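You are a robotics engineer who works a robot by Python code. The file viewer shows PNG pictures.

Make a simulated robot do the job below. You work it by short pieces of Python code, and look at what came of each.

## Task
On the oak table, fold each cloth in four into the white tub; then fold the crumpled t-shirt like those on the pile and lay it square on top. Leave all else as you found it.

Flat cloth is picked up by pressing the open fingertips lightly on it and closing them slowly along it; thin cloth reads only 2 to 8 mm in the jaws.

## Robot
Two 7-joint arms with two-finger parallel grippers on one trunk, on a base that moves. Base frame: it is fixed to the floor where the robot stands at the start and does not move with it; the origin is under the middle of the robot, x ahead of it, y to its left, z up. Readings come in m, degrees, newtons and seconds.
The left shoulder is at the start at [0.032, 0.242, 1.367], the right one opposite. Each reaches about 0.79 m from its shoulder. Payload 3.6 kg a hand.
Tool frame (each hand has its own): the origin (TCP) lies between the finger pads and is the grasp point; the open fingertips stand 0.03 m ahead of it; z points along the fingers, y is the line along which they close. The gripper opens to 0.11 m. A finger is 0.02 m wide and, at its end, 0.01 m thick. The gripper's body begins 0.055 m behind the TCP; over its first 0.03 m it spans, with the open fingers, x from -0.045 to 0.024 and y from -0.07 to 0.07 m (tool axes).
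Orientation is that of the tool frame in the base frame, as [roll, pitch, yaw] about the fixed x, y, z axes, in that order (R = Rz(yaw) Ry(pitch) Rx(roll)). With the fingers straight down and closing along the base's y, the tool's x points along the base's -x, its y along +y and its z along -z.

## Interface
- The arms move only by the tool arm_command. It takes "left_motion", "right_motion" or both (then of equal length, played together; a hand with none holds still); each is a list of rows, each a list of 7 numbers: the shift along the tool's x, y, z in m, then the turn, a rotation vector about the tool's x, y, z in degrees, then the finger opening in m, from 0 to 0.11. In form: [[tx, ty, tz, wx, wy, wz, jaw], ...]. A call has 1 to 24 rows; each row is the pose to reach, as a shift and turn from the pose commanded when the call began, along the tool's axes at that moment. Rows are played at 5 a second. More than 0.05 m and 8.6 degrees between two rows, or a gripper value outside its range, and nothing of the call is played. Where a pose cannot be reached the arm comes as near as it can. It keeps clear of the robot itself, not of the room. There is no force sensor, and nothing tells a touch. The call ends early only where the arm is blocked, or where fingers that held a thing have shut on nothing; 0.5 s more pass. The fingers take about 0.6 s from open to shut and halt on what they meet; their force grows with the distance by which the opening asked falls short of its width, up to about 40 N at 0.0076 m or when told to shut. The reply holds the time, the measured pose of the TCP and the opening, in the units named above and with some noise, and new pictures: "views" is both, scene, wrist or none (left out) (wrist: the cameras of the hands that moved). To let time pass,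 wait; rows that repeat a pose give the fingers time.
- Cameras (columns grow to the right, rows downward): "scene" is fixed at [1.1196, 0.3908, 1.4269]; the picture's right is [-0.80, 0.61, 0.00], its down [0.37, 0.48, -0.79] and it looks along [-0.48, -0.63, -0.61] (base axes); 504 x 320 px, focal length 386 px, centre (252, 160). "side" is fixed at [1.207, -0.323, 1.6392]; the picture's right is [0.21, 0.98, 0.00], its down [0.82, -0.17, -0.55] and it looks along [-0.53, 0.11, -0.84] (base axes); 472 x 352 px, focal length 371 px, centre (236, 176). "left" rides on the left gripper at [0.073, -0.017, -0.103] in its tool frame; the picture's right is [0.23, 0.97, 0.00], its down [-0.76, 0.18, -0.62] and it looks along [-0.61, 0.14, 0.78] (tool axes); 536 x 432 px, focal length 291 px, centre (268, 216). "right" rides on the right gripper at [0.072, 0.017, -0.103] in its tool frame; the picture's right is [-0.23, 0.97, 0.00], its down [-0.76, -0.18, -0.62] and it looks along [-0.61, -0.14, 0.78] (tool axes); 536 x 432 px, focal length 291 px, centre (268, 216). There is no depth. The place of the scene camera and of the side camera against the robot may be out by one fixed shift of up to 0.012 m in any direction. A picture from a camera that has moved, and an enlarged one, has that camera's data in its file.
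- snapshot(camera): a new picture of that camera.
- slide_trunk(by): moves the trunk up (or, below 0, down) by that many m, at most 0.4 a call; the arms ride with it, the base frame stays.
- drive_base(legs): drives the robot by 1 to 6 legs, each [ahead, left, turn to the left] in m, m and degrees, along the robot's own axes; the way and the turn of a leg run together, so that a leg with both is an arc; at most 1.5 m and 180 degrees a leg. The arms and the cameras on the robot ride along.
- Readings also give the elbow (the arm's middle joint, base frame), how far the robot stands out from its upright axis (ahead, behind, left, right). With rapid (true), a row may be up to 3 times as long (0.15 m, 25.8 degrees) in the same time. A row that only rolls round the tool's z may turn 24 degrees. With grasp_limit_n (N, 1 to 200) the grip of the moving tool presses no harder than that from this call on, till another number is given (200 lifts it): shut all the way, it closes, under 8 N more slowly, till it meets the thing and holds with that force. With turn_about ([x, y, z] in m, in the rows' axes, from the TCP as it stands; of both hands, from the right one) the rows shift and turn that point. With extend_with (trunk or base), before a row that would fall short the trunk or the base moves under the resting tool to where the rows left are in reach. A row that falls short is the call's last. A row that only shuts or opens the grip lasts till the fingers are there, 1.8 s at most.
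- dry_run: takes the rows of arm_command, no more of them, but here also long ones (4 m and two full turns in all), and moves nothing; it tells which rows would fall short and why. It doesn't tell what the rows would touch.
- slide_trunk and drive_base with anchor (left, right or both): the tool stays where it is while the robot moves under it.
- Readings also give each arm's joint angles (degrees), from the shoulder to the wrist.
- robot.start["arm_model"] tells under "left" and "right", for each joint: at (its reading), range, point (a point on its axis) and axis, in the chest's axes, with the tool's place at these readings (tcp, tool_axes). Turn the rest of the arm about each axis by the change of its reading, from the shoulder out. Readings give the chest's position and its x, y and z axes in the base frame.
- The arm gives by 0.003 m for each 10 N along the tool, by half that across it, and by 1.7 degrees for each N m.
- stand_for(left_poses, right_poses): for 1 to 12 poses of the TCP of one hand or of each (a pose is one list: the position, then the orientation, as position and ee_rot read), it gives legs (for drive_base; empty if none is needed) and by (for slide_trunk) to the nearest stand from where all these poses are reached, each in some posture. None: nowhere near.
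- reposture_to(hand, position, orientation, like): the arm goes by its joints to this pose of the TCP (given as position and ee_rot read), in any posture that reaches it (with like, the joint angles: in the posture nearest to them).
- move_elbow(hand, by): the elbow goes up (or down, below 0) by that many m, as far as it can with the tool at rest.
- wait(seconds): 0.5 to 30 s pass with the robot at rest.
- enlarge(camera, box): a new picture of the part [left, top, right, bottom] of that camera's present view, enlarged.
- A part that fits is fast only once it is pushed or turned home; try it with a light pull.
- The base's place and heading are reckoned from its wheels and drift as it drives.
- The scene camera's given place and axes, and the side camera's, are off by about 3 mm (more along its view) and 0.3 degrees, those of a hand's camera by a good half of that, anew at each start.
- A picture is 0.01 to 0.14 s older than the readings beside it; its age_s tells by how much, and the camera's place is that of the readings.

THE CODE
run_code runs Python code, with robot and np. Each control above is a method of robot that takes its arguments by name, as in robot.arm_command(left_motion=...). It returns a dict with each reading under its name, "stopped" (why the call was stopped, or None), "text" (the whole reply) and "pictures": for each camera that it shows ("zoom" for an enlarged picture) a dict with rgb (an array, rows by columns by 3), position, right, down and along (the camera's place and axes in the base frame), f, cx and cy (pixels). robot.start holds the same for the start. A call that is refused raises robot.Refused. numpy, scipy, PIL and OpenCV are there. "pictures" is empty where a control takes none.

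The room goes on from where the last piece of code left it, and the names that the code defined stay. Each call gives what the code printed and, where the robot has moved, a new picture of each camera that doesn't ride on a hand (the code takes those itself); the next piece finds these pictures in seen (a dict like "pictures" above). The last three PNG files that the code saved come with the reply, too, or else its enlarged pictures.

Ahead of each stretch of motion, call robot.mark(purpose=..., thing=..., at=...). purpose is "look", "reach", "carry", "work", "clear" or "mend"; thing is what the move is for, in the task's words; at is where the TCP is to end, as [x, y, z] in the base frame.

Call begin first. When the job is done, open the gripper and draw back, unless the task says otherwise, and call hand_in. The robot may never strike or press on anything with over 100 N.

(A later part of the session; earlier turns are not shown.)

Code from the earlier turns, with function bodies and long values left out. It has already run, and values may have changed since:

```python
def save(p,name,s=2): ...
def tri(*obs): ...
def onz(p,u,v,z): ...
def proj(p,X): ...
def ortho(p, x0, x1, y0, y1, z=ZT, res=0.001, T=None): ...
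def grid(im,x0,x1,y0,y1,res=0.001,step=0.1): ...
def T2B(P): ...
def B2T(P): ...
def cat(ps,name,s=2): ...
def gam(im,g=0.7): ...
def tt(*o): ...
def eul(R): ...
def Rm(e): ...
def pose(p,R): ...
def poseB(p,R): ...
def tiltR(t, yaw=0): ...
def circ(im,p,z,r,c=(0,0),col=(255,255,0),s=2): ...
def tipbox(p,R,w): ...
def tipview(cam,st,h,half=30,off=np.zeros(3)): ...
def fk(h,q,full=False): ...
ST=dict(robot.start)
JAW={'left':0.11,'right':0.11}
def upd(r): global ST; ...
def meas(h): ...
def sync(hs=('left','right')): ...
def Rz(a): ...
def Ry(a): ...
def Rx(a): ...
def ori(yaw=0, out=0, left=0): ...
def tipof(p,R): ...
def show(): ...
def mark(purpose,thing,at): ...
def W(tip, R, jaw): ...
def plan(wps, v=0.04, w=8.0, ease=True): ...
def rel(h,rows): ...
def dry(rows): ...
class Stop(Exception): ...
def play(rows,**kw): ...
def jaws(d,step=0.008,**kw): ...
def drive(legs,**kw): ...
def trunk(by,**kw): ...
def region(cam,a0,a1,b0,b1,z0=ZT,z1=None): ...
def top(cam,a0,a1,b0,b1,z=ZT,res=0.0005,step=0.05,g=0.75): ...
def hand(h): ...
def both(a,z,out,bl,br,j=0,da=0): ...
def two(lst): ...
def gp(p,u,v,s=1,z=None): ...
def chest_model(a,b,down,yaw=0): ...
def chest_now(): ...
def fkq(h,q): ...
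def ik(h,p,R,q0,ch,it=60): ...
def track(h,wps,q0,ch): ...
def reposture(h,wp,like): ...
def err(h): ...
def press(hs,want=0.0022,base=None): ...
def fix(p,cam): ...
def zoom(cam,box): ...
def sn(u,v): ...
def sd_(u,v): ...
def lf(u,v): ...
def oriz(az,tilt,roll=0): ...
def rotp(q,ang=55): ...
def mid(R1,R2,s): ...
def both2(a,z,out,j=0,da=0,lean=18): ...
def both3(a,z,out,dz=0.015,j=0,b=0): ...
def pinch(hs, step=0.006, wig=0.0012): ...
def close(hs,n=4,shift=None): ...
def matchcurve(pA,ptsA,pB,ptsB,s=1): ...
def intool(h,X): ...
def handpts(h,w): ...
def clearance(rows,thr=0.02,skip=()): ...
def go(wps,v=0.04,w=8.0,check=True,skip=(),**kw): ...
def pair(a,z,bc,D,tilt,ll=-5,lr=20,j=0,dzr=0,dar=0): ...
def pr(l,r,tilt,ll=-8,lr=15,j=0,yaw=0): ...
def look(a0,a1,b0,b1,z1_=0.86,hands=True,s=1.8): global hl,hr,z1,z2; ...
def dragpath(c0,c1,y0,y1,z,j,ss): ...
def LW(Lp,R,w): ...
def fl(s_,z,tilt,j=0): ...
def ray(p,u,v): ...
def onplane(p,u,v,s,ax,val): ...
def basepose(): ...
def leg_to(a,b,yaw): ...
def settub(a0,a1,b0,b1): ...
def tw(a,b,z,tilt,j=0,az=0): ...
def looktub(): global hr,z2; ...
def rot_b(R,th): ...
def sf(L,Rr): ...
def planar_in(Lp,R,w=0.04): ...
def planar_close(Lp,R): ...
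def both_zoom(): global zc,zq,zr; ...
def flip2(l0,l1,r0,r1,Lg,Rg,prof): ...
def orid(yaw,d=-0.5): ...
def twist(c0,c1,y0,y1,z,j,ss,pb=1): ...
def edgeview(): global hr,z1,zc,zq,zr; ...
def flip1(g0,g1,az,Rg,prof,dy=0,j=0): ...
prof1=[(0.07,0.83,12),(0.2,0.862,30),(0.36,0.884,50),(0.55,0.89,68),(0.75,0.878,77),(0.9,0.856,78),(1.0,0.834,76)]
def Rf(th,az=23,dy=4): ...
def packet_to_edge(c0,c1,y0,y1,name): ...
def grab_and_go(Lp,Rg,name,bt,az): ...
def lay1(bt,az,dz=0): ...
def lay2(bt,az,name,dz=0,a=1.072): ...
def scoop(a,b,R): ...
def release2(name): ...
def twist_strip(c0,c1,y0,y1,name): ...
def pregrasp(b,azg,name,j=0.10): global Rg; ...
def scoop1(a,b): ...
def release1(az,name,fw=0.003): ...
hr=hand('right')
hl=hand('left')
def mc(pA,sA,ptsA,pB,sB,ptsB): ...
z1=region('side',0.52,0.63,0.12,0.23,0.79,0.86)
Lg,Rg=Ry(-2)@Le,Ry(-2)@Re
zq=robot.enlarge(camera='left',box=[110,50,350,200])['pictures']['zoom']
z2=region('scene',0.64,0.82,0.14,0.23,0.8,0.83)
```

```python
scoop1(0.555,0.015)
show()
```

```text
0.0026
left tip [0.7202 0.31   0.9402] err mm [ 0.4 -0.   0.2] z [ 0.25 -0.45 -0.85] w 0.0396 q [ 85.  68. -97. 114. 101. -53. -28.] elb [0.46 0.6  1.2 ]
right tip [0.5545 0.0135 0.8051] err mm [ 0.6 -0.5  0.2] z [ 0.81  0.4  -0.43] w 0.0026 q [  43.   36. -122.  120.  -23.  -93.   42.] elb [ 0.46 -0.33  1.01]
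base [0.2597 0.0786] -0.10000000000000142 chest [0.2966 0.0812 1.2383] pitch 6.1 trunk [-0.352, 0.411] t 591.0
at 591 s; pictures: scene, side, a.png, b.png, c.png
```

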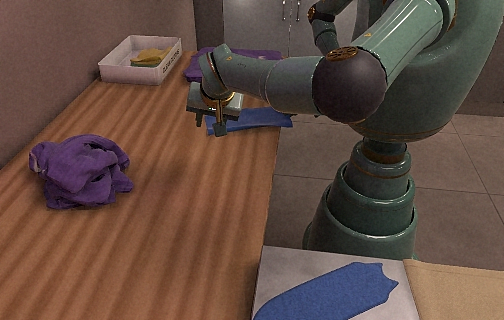

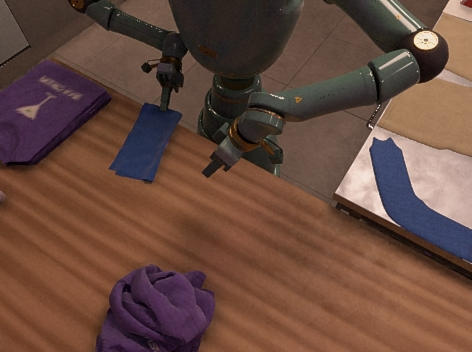

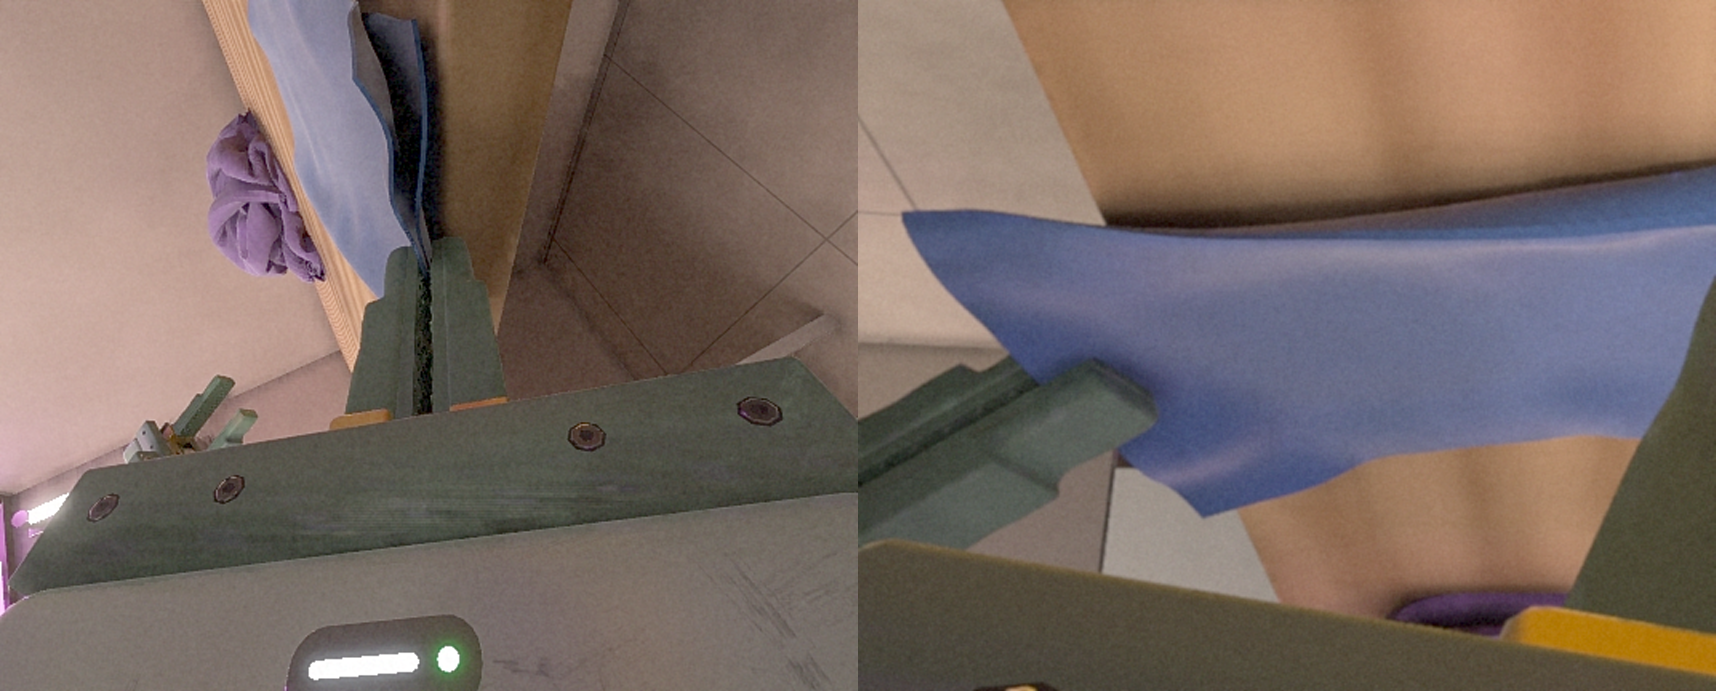

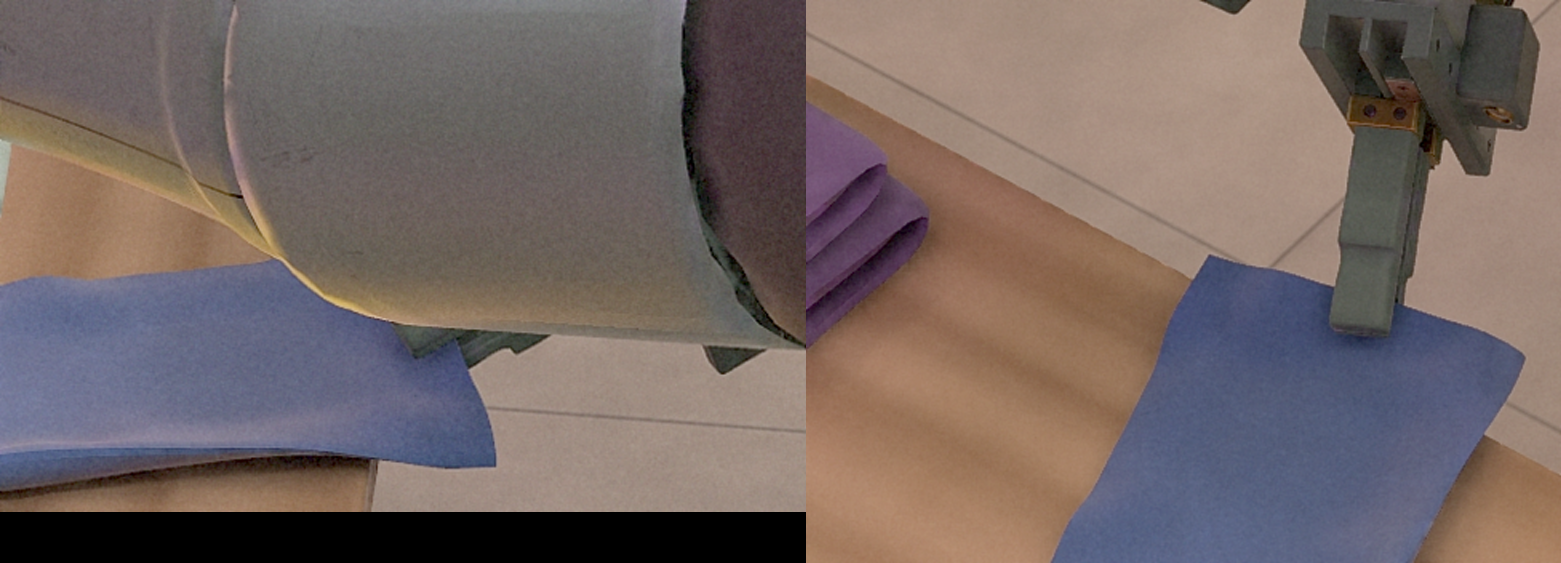

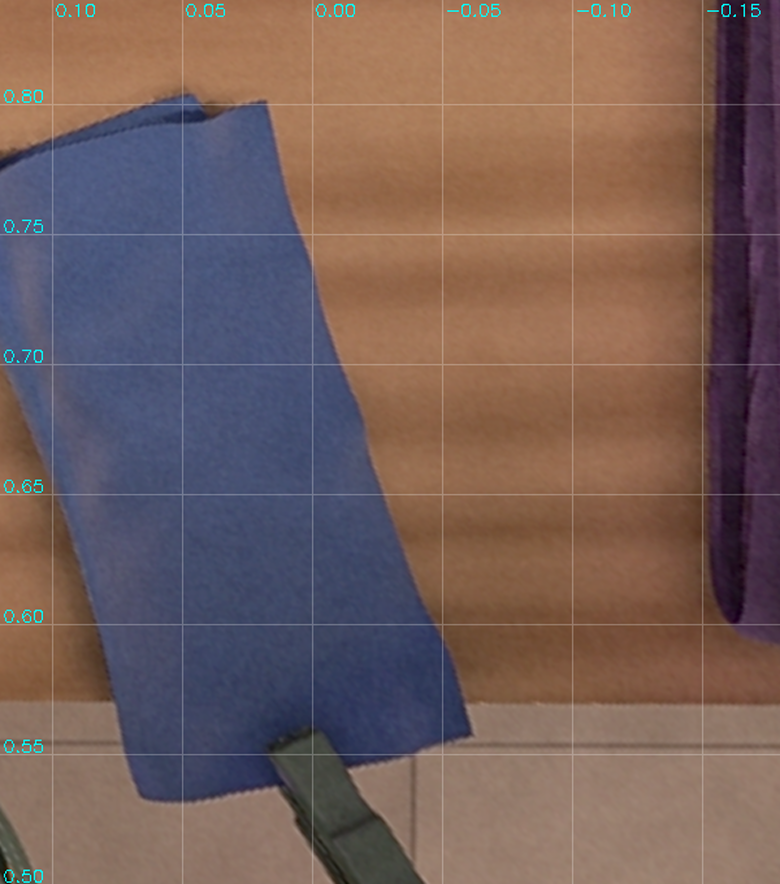

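```python
g0=(0.5545,0.0135);g1=(0.764,0.083);az=17
mark('work','blue cloth: second fold',(0.77,0.085,0.86))
go({'right':flip1(g0,g1,az,Rg,prof1,3)},v=0.018,w=7,skip=('table',))
look(0.6,0.85,-0.02,0.18,0.87)
cat([top('side',0.6,0.84,-0.05,0.2,z=0.804),top(hr,0.6,0.84,-0.05,0.2,z=0.804)],'c.png',1.3)
```

```text
at 595 s; pictures: scene, side, a.png, b.png, c.png
```

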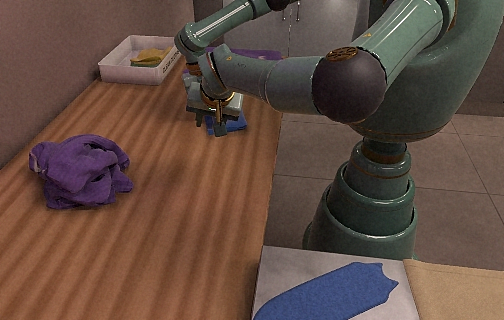

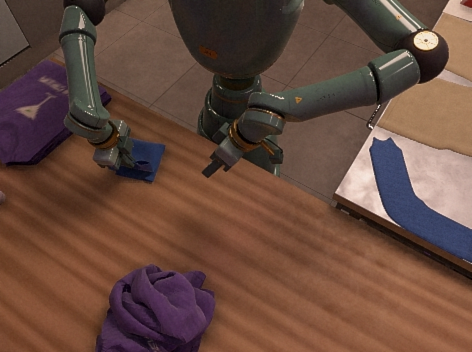

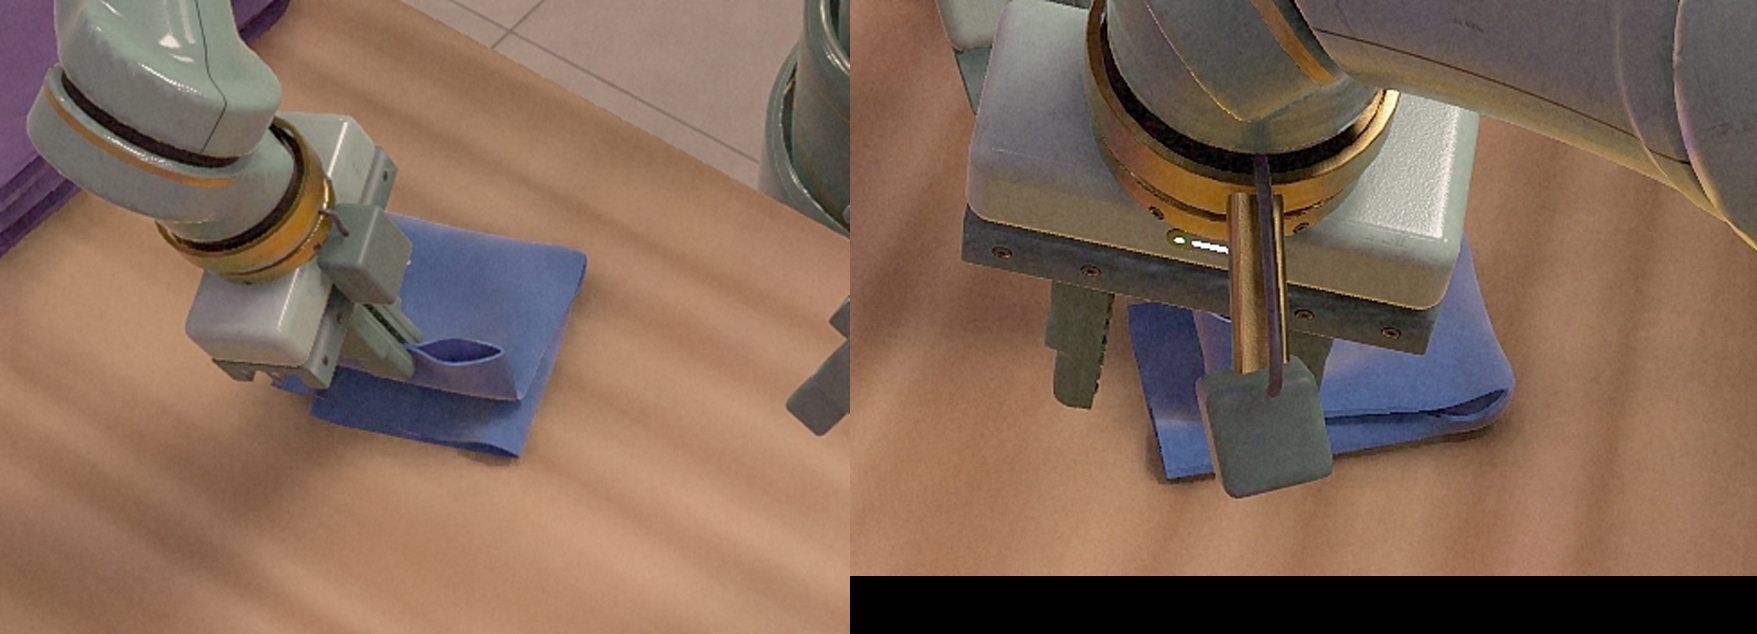

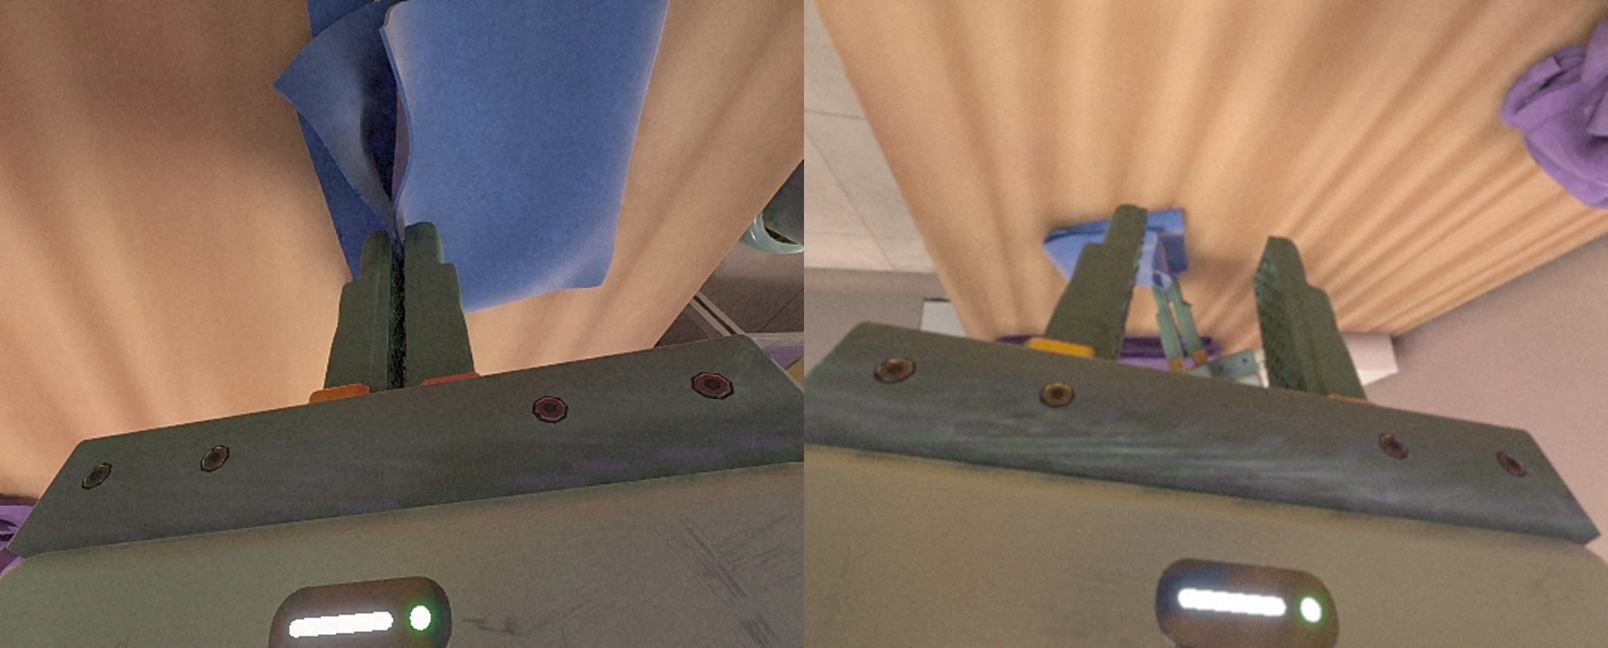

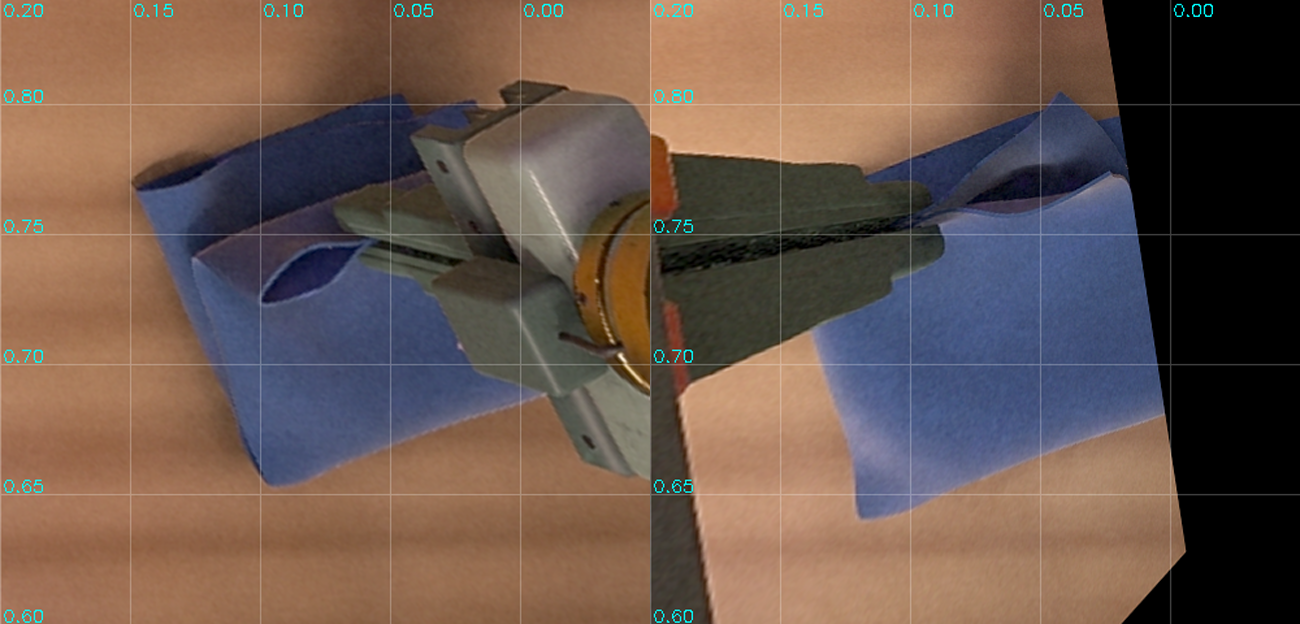

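```python
release1(17,'blue cloth',0.002)
cat([top('side',0.6,0.84,-0.05,0.2,z=0.81),top(hand('right'),0.6,0.84,-0.05,0.2,z=0.81)],'c.png',1.3)
```

```text
at 598 s; pictures: scene, side, a.png, c.png
```

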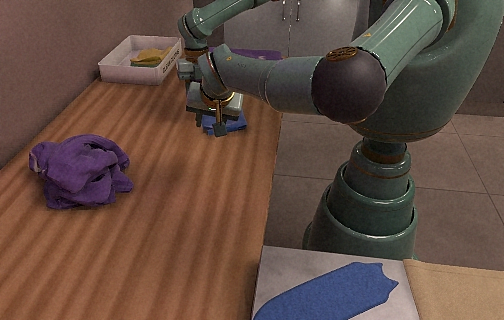

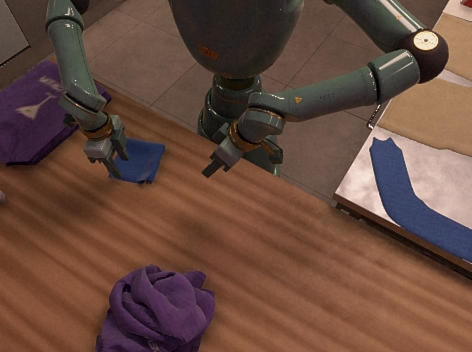

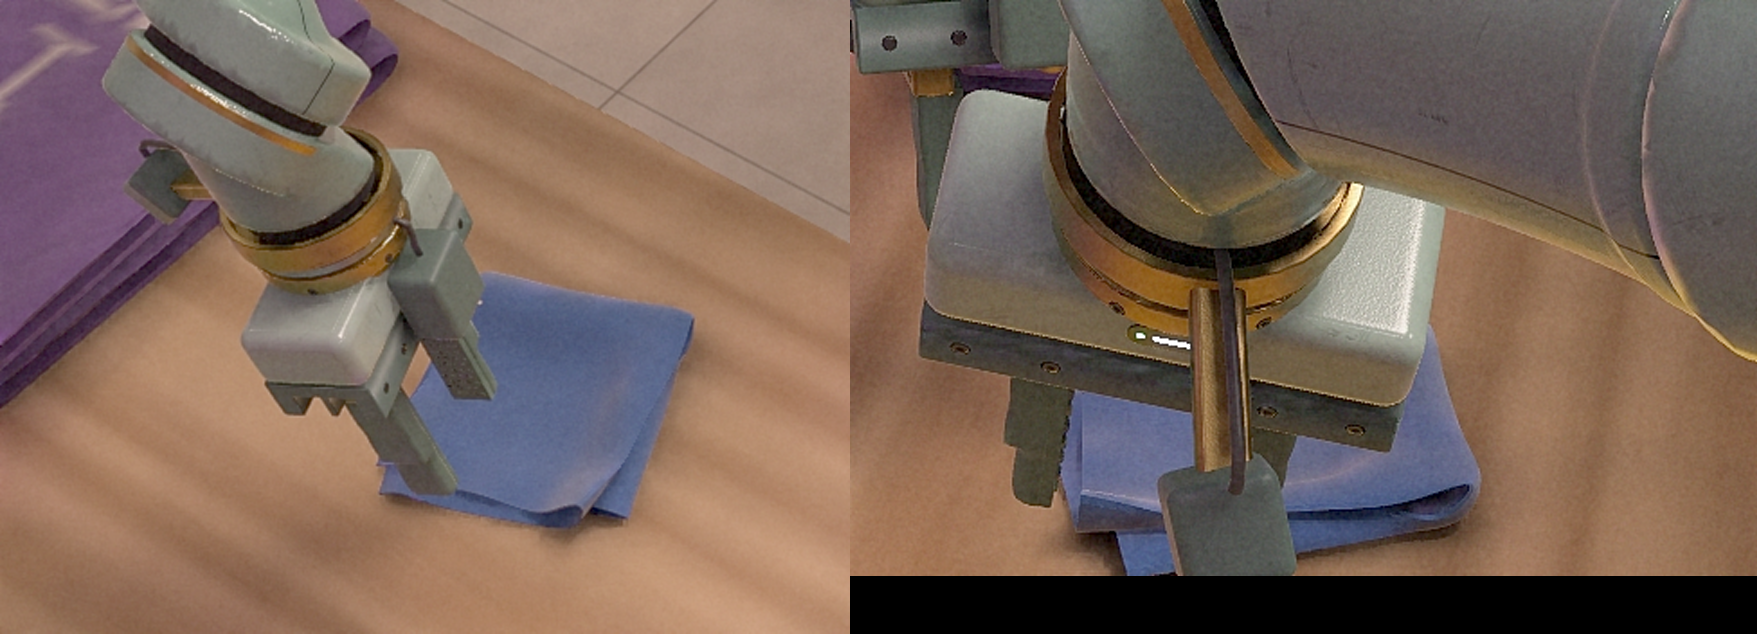

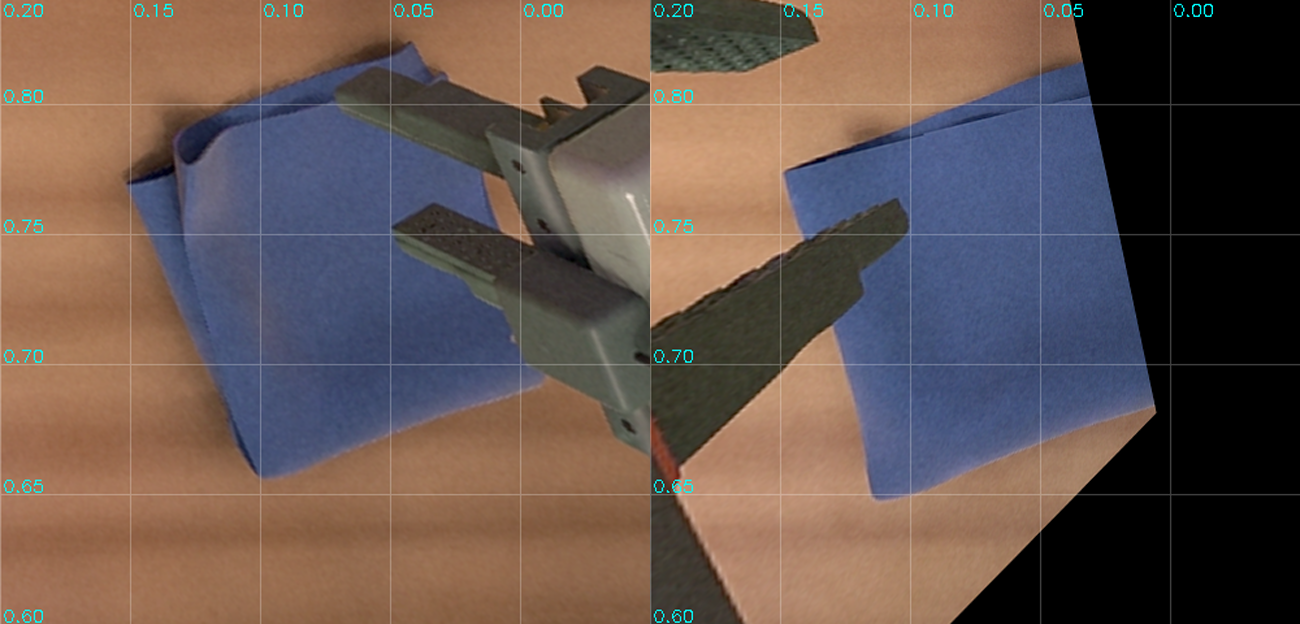

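```python
b1=0.02
packet_to_edge((0.745,0.072),(0.607,b1),108,110,'blue cloth')
Rg=oriz(26,64,90)
wr=[W((0.606,b1,0.835),ori(110,4),0.05),W((0.58,b1-0.025,0.856),oriz(26,38,88),0.052),W((0.515,b1-0.052,0.842),oriz(26,59,90),0.056),LW((0.505,b1-0.053,0.772),Rg,0.058)]
mark('reach','blue cloth: folded packet',(0.53,b1-0.03,0.815))
go({'right':wr},v=0.03,skip=('table',));edgeview()
cat([top('side',0.5,0.74,-0.12,0.14,z=0.808)],'c.png',1.3)
```

```text
[ 0.0004 -0.0005  0.0011]
press {'right': (np.float64(0.7995), np.float64(1.1))}
[0.0012 0.0002 0.0011]
at 604 s; pictures: scene, side, a.png, b.png, c.png
```

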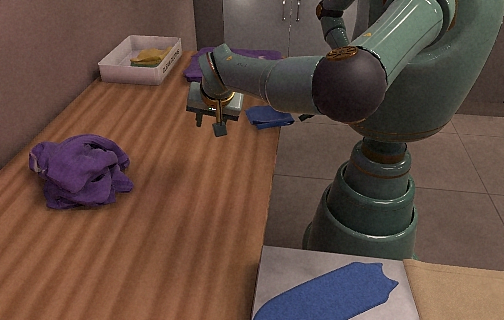

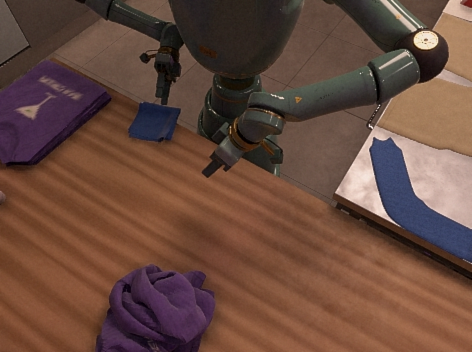

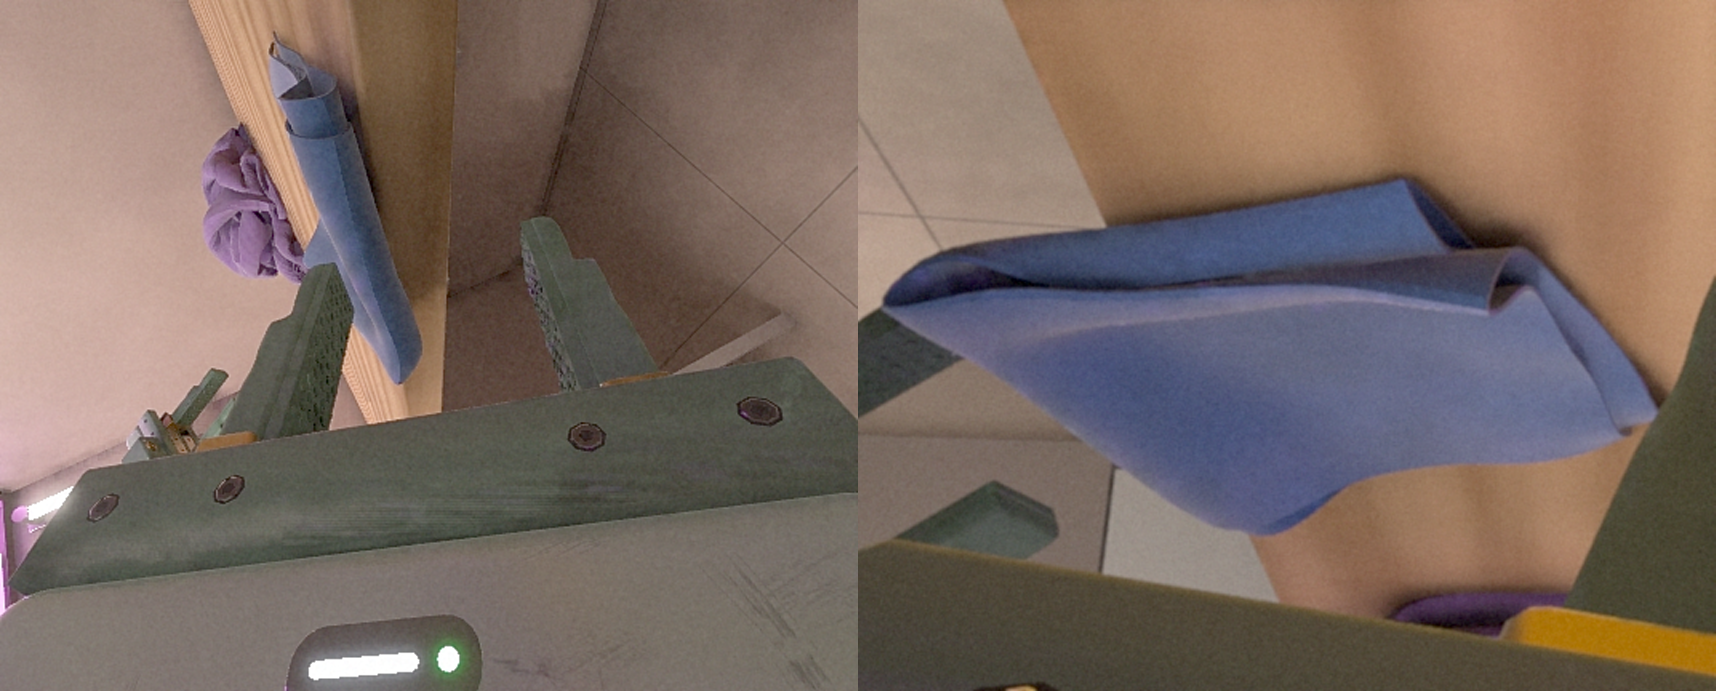

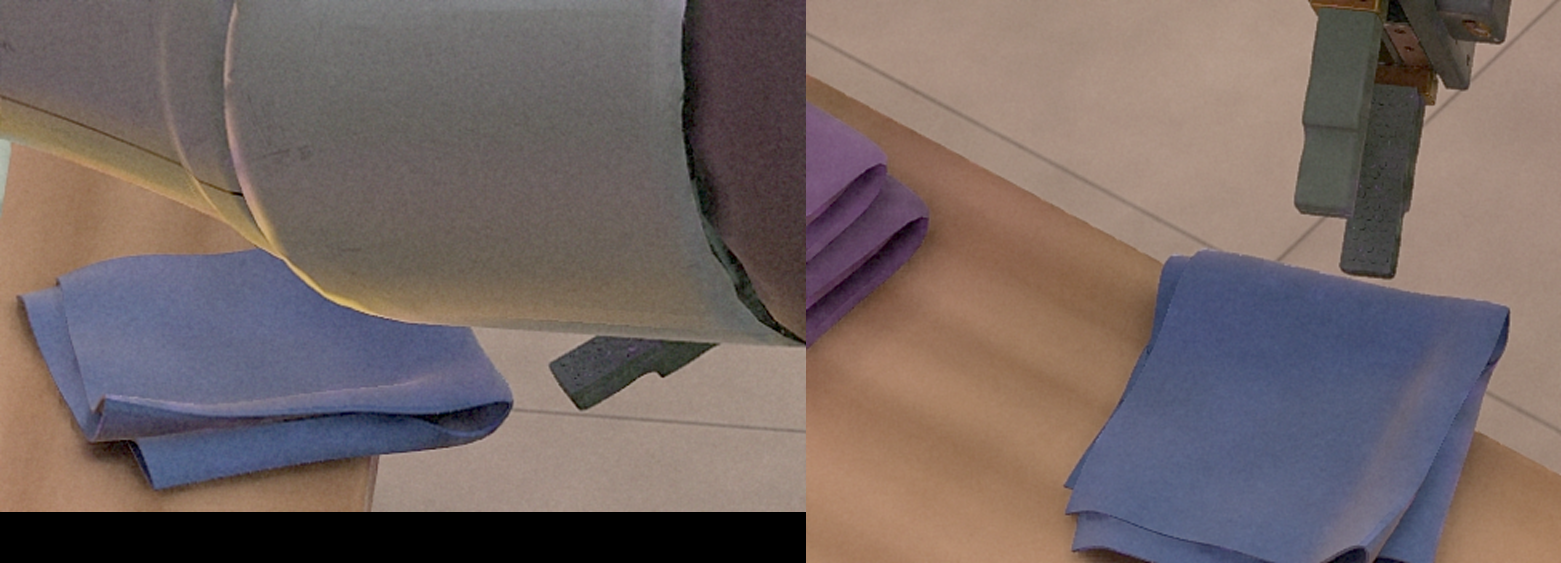

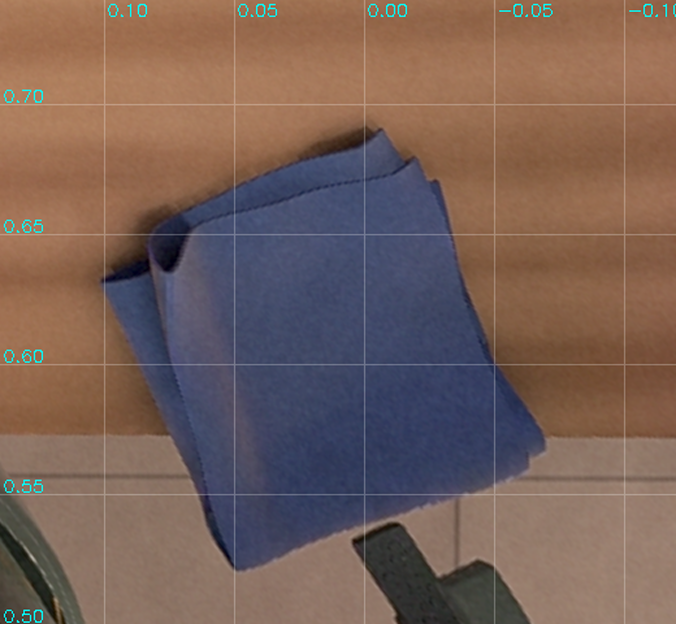

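```python
bt=-0.219
grab_and_go((0.555,-0.001),Rg,'blue cloth',bt,7)
drive([leg_to(0.335,-0.05,20)]);JAW['right']=0.0
go({'right':[tw(1.15,bt,1.0,34,az=7)]})
show();looktub()
```

```text
w 0.0033
w 0.0033
left tip [0.6853 0.3279 0.9403] err mm [ 0.4 -0.4  0.1] z [ 0.4  -0.33 -0.85] w 0.0396 q [ 85.  68. -97. 115. 100. -53. -28.] elb [0.34 0.51 1.21]
right tip [ 1.1497 -0.2199  0.9998] err mm [-0.4 -1.  -0.3] z [ 0.56  0.07 -0.83] w 0.0033 q [ 83.  44. -74.  56.  82. -69. -43.] elb [ 0.76 -0.36  1.19]
base [ 0.333  -0.0498] 20.5 chest [ 0.3692 -0.0353  1.2385] pitch 6.0 trunk [-0.352, 0.411] t 613.3
at 613 s; pictures: scene, side, a.png
```

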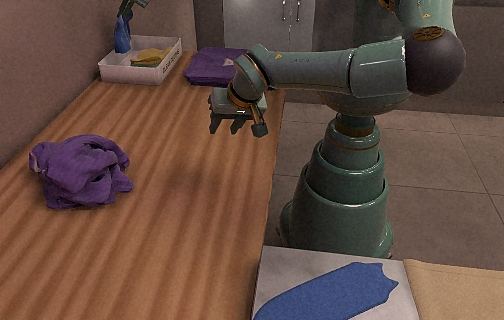

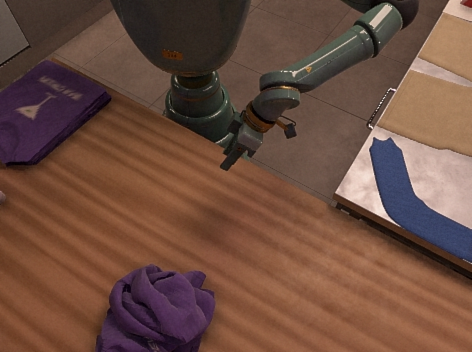

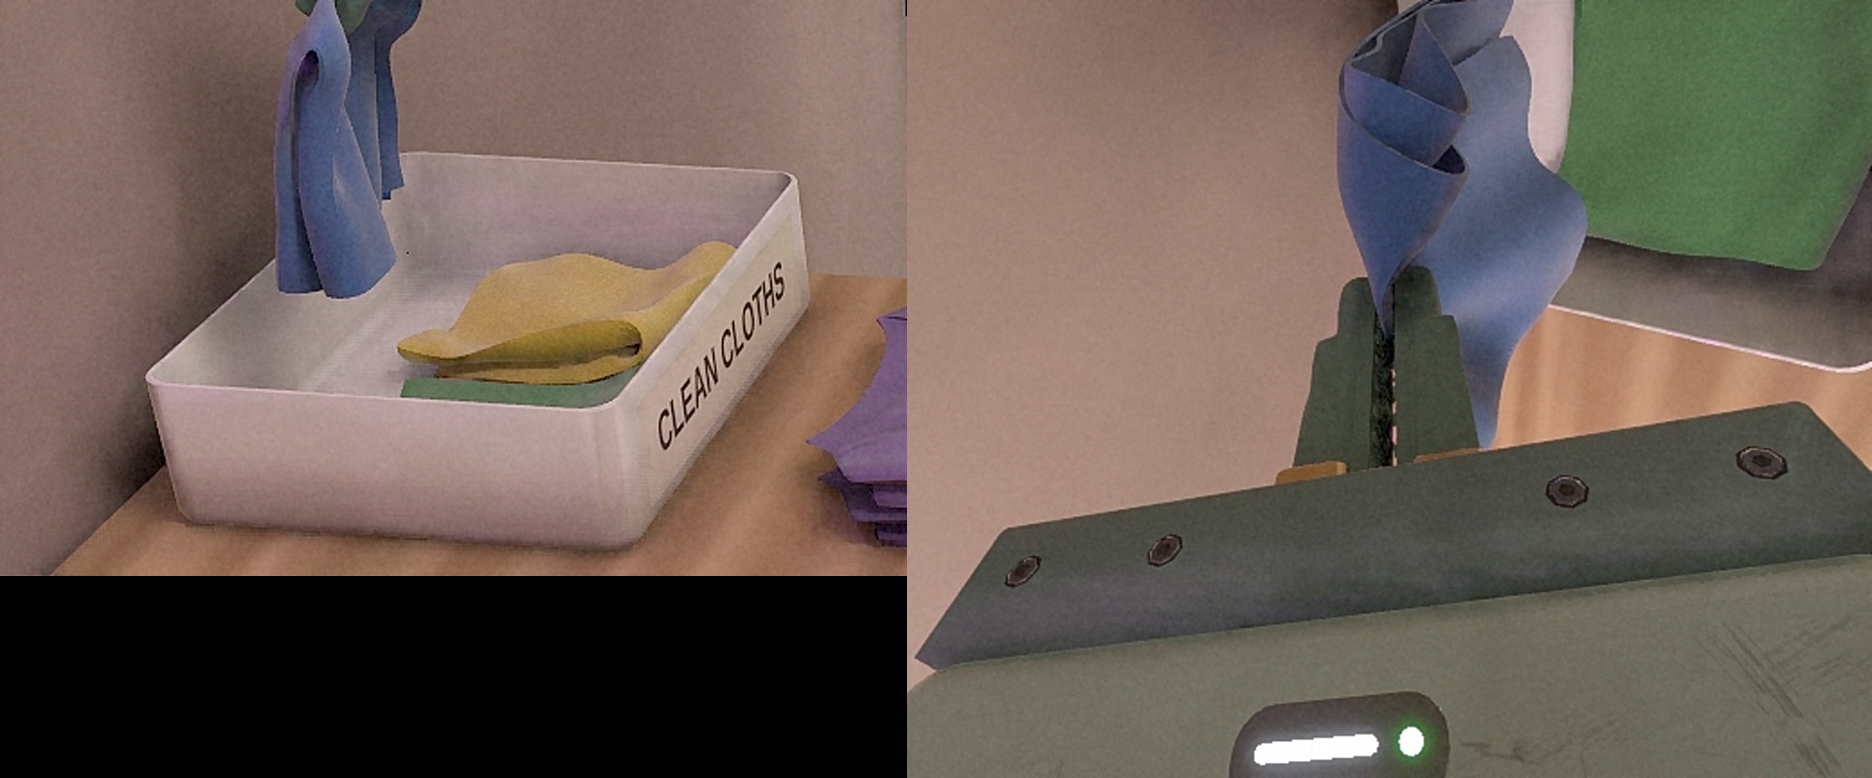

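```python
lay1(bt,6,0.011)
looktub()
```

```text
at 618 s; pictures: scene, side, a.png
```

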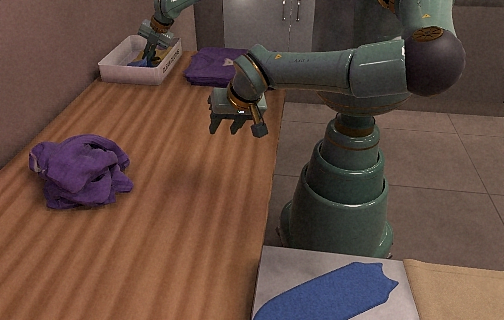

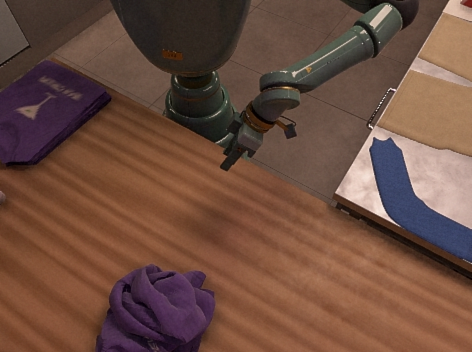

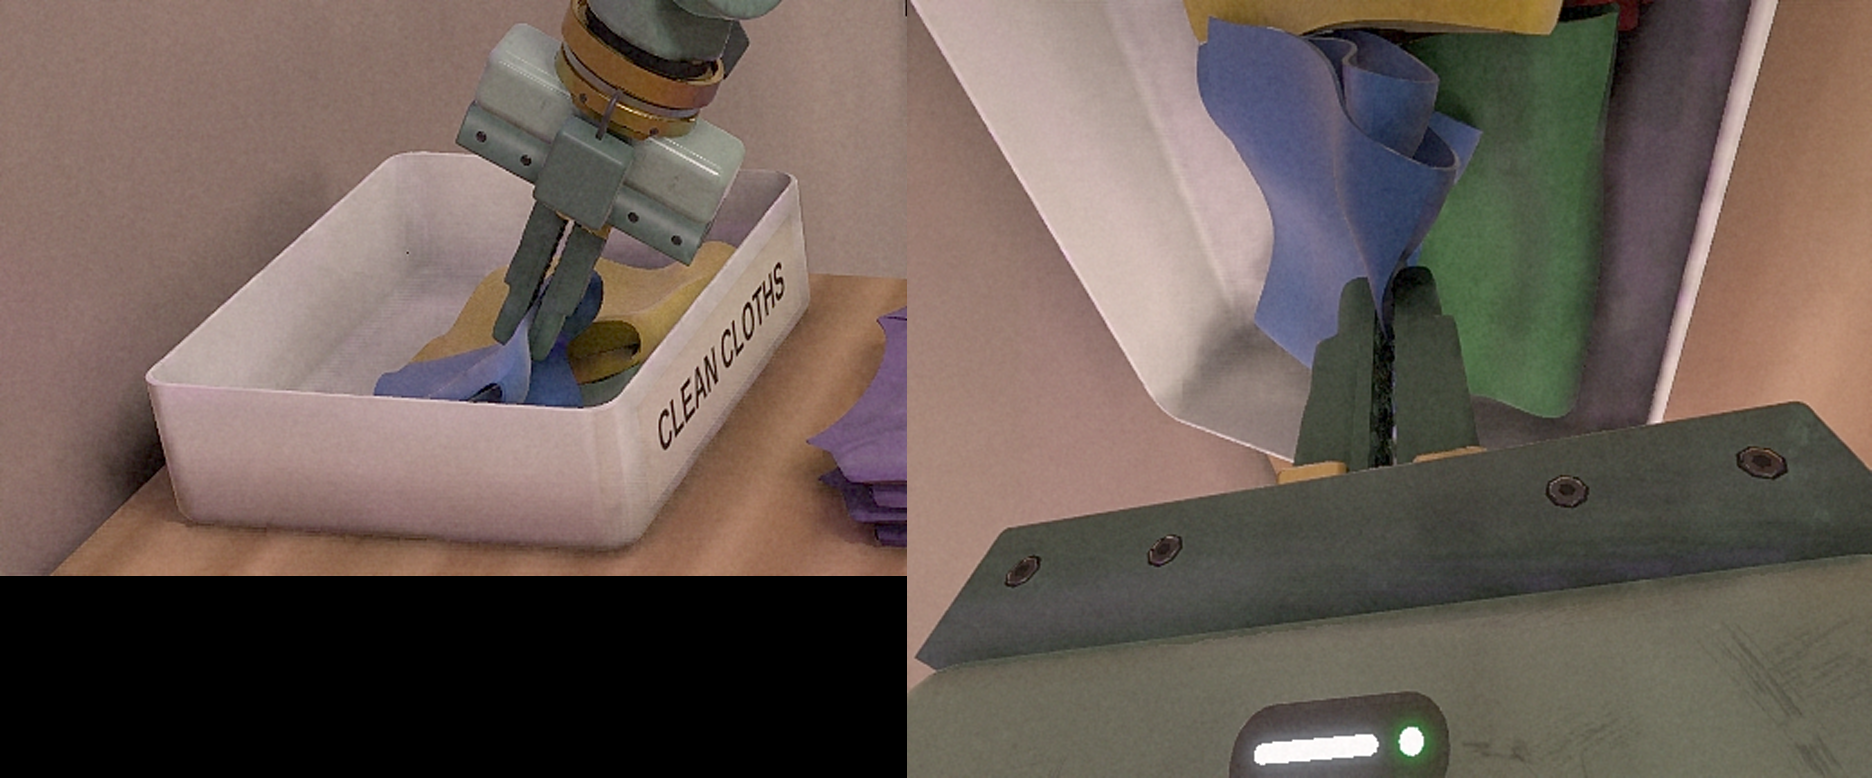

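```python
z2=region('scene',1.03,1.2,-0.29,-0.15,0.81,0.88);zr=robot.enlarge(camera='right',box=[150,0,370,220])['pictures']['zoom']
cat([gam(z2['rgb'],0.6),gam(zr['rgb'],0.6)],'a.png',1.8)
show()
```

```text
left tip [0.6852 0.328  0.9403] err mm [ 0.3 -0.3  0.1] z [ 0.4  -0.33 -0.85] w 0.0396 q [ 85.  68. -97. 115. 100. -53. -28.] elb [0.34 0.51 1.21]
right tip [ 1.0832 -0.2193  0.8545] err mm [ 0.3 -0.4 -0.4] z [ 0.48  0.05 -0.88] w 0.0033 q [ 70.  47. -80.  64.  74. -58. -33.] elb [ 0.74 -0.38  1.14]
base [ 0.333  -0.0498] 20.5 chest [ 0.3692 -0.0353  1.2385] pitch 6.0 trunk [-0.352, 0.411] t 617.9
at 618 s; pictures: a.png
```

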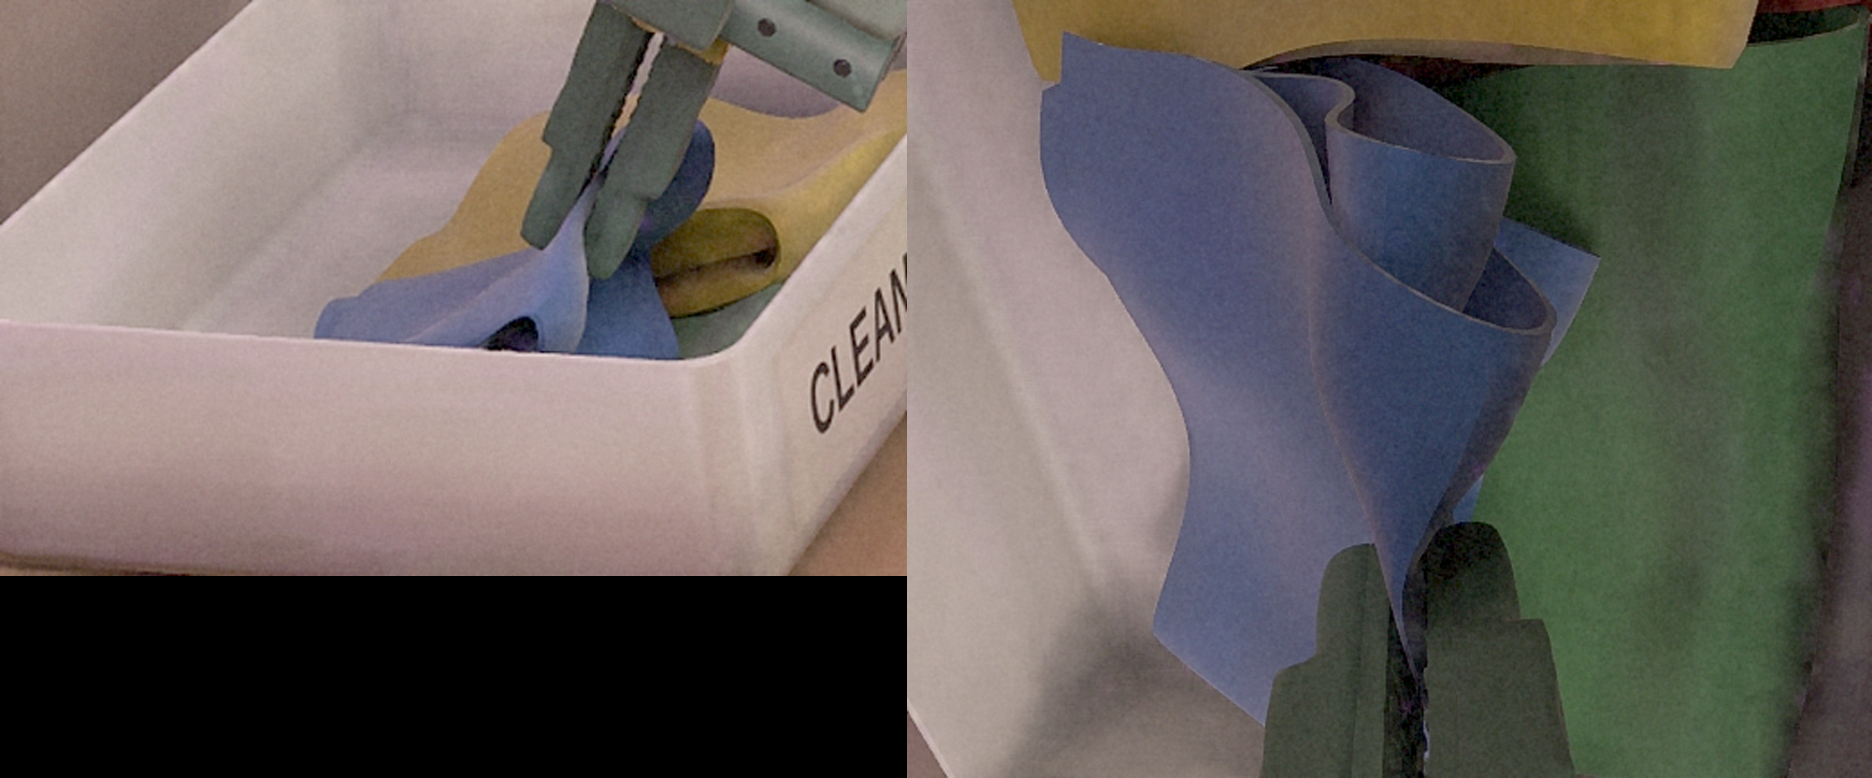

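```python
mark('mend','blue cloth: lay it again',(1.175,bt,0.94))
wr=[tw(1.10,bt,0.905,34,az=6),tw(1.14,bt,0.945,38,az=6),tw(1.19,bt,0.945,42,az=6),tw(1.193,bt,0.925,42,az=6)]
track('right',wr,np.array(ST['right_joint angles']),chest_now())
go({'right':wr},v=[0.02,0.02,0.018,0.012])
looktub()
```

```text
[ 1.1   -0.219  0.905] [ 73.  50. -80.  69.  71. -59. -30.] err 0.000 elb [ 0.74 -0.39  1.15]
   [ 1.14  -0.219  0.945] [ 77.  46. -78.  61.  72. -58. -36.] err 0.000 elb [ 0.75 -0.37  1.16]
   [ 1.19  -0.219  0.945] [ 78.  36. -76.  38.  75. -48. -53.] err 0.000 elb [ 0.77 -0.31  1.16]
   [ 1.193 -0.219  0.925] [ 77.  32. -75.  31.  76. -44. -59.] err 0.000 elb [ 0.77 -0.3   1.15]
at 621 s; pictures: scene, side, a.png
```

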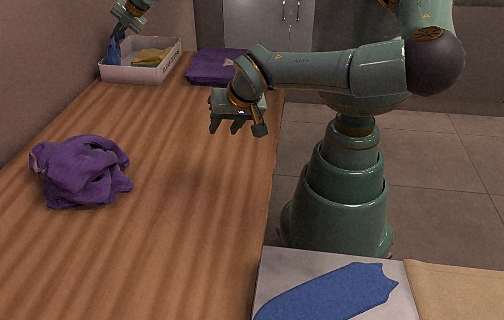

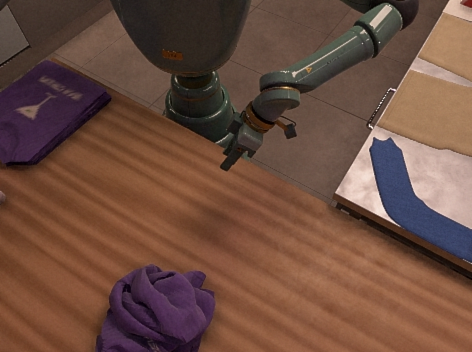

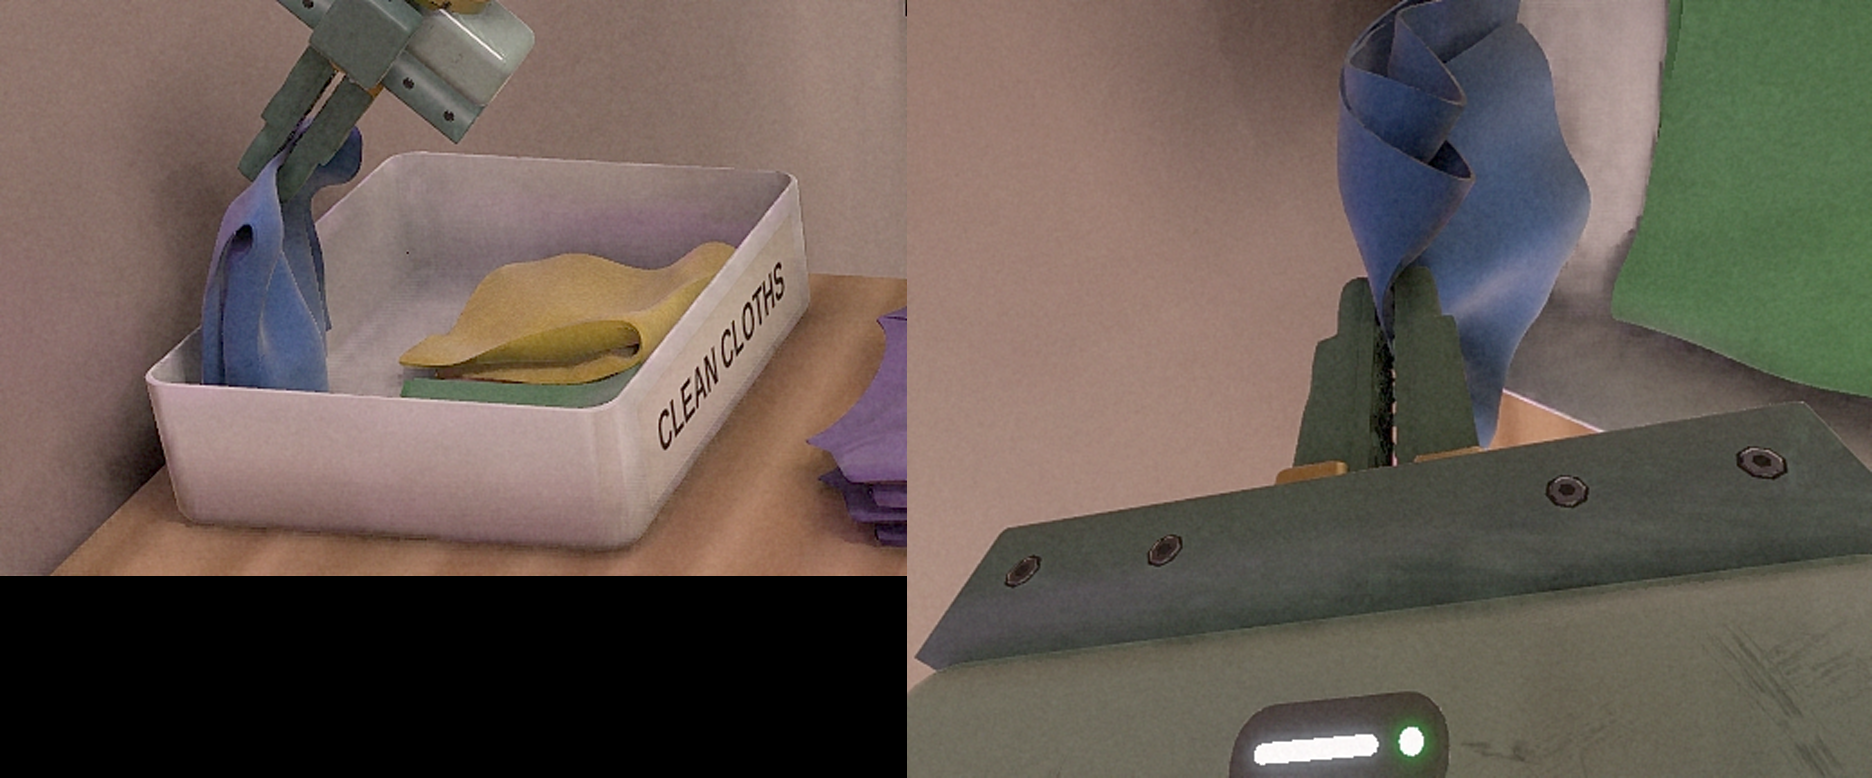

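```python
mark('carry','blue cloth into the tub',(1.066,bt,0.88))
go({'right':[tw(1.188,bt,0.906,42,az=6),tw(1.172,bt,0.896,42,az=6),tw(1.145,bt,0.888,40,az=6),tw(1.118,bt,0.877,38,az=6),tw(1.096,bt,0.864,34,az=6),tw(1.082,bt,0.853,29,az=6)]},v=0.011)
looktub()
```

```text
at 625 s; pictures: scene, side, a.png
```

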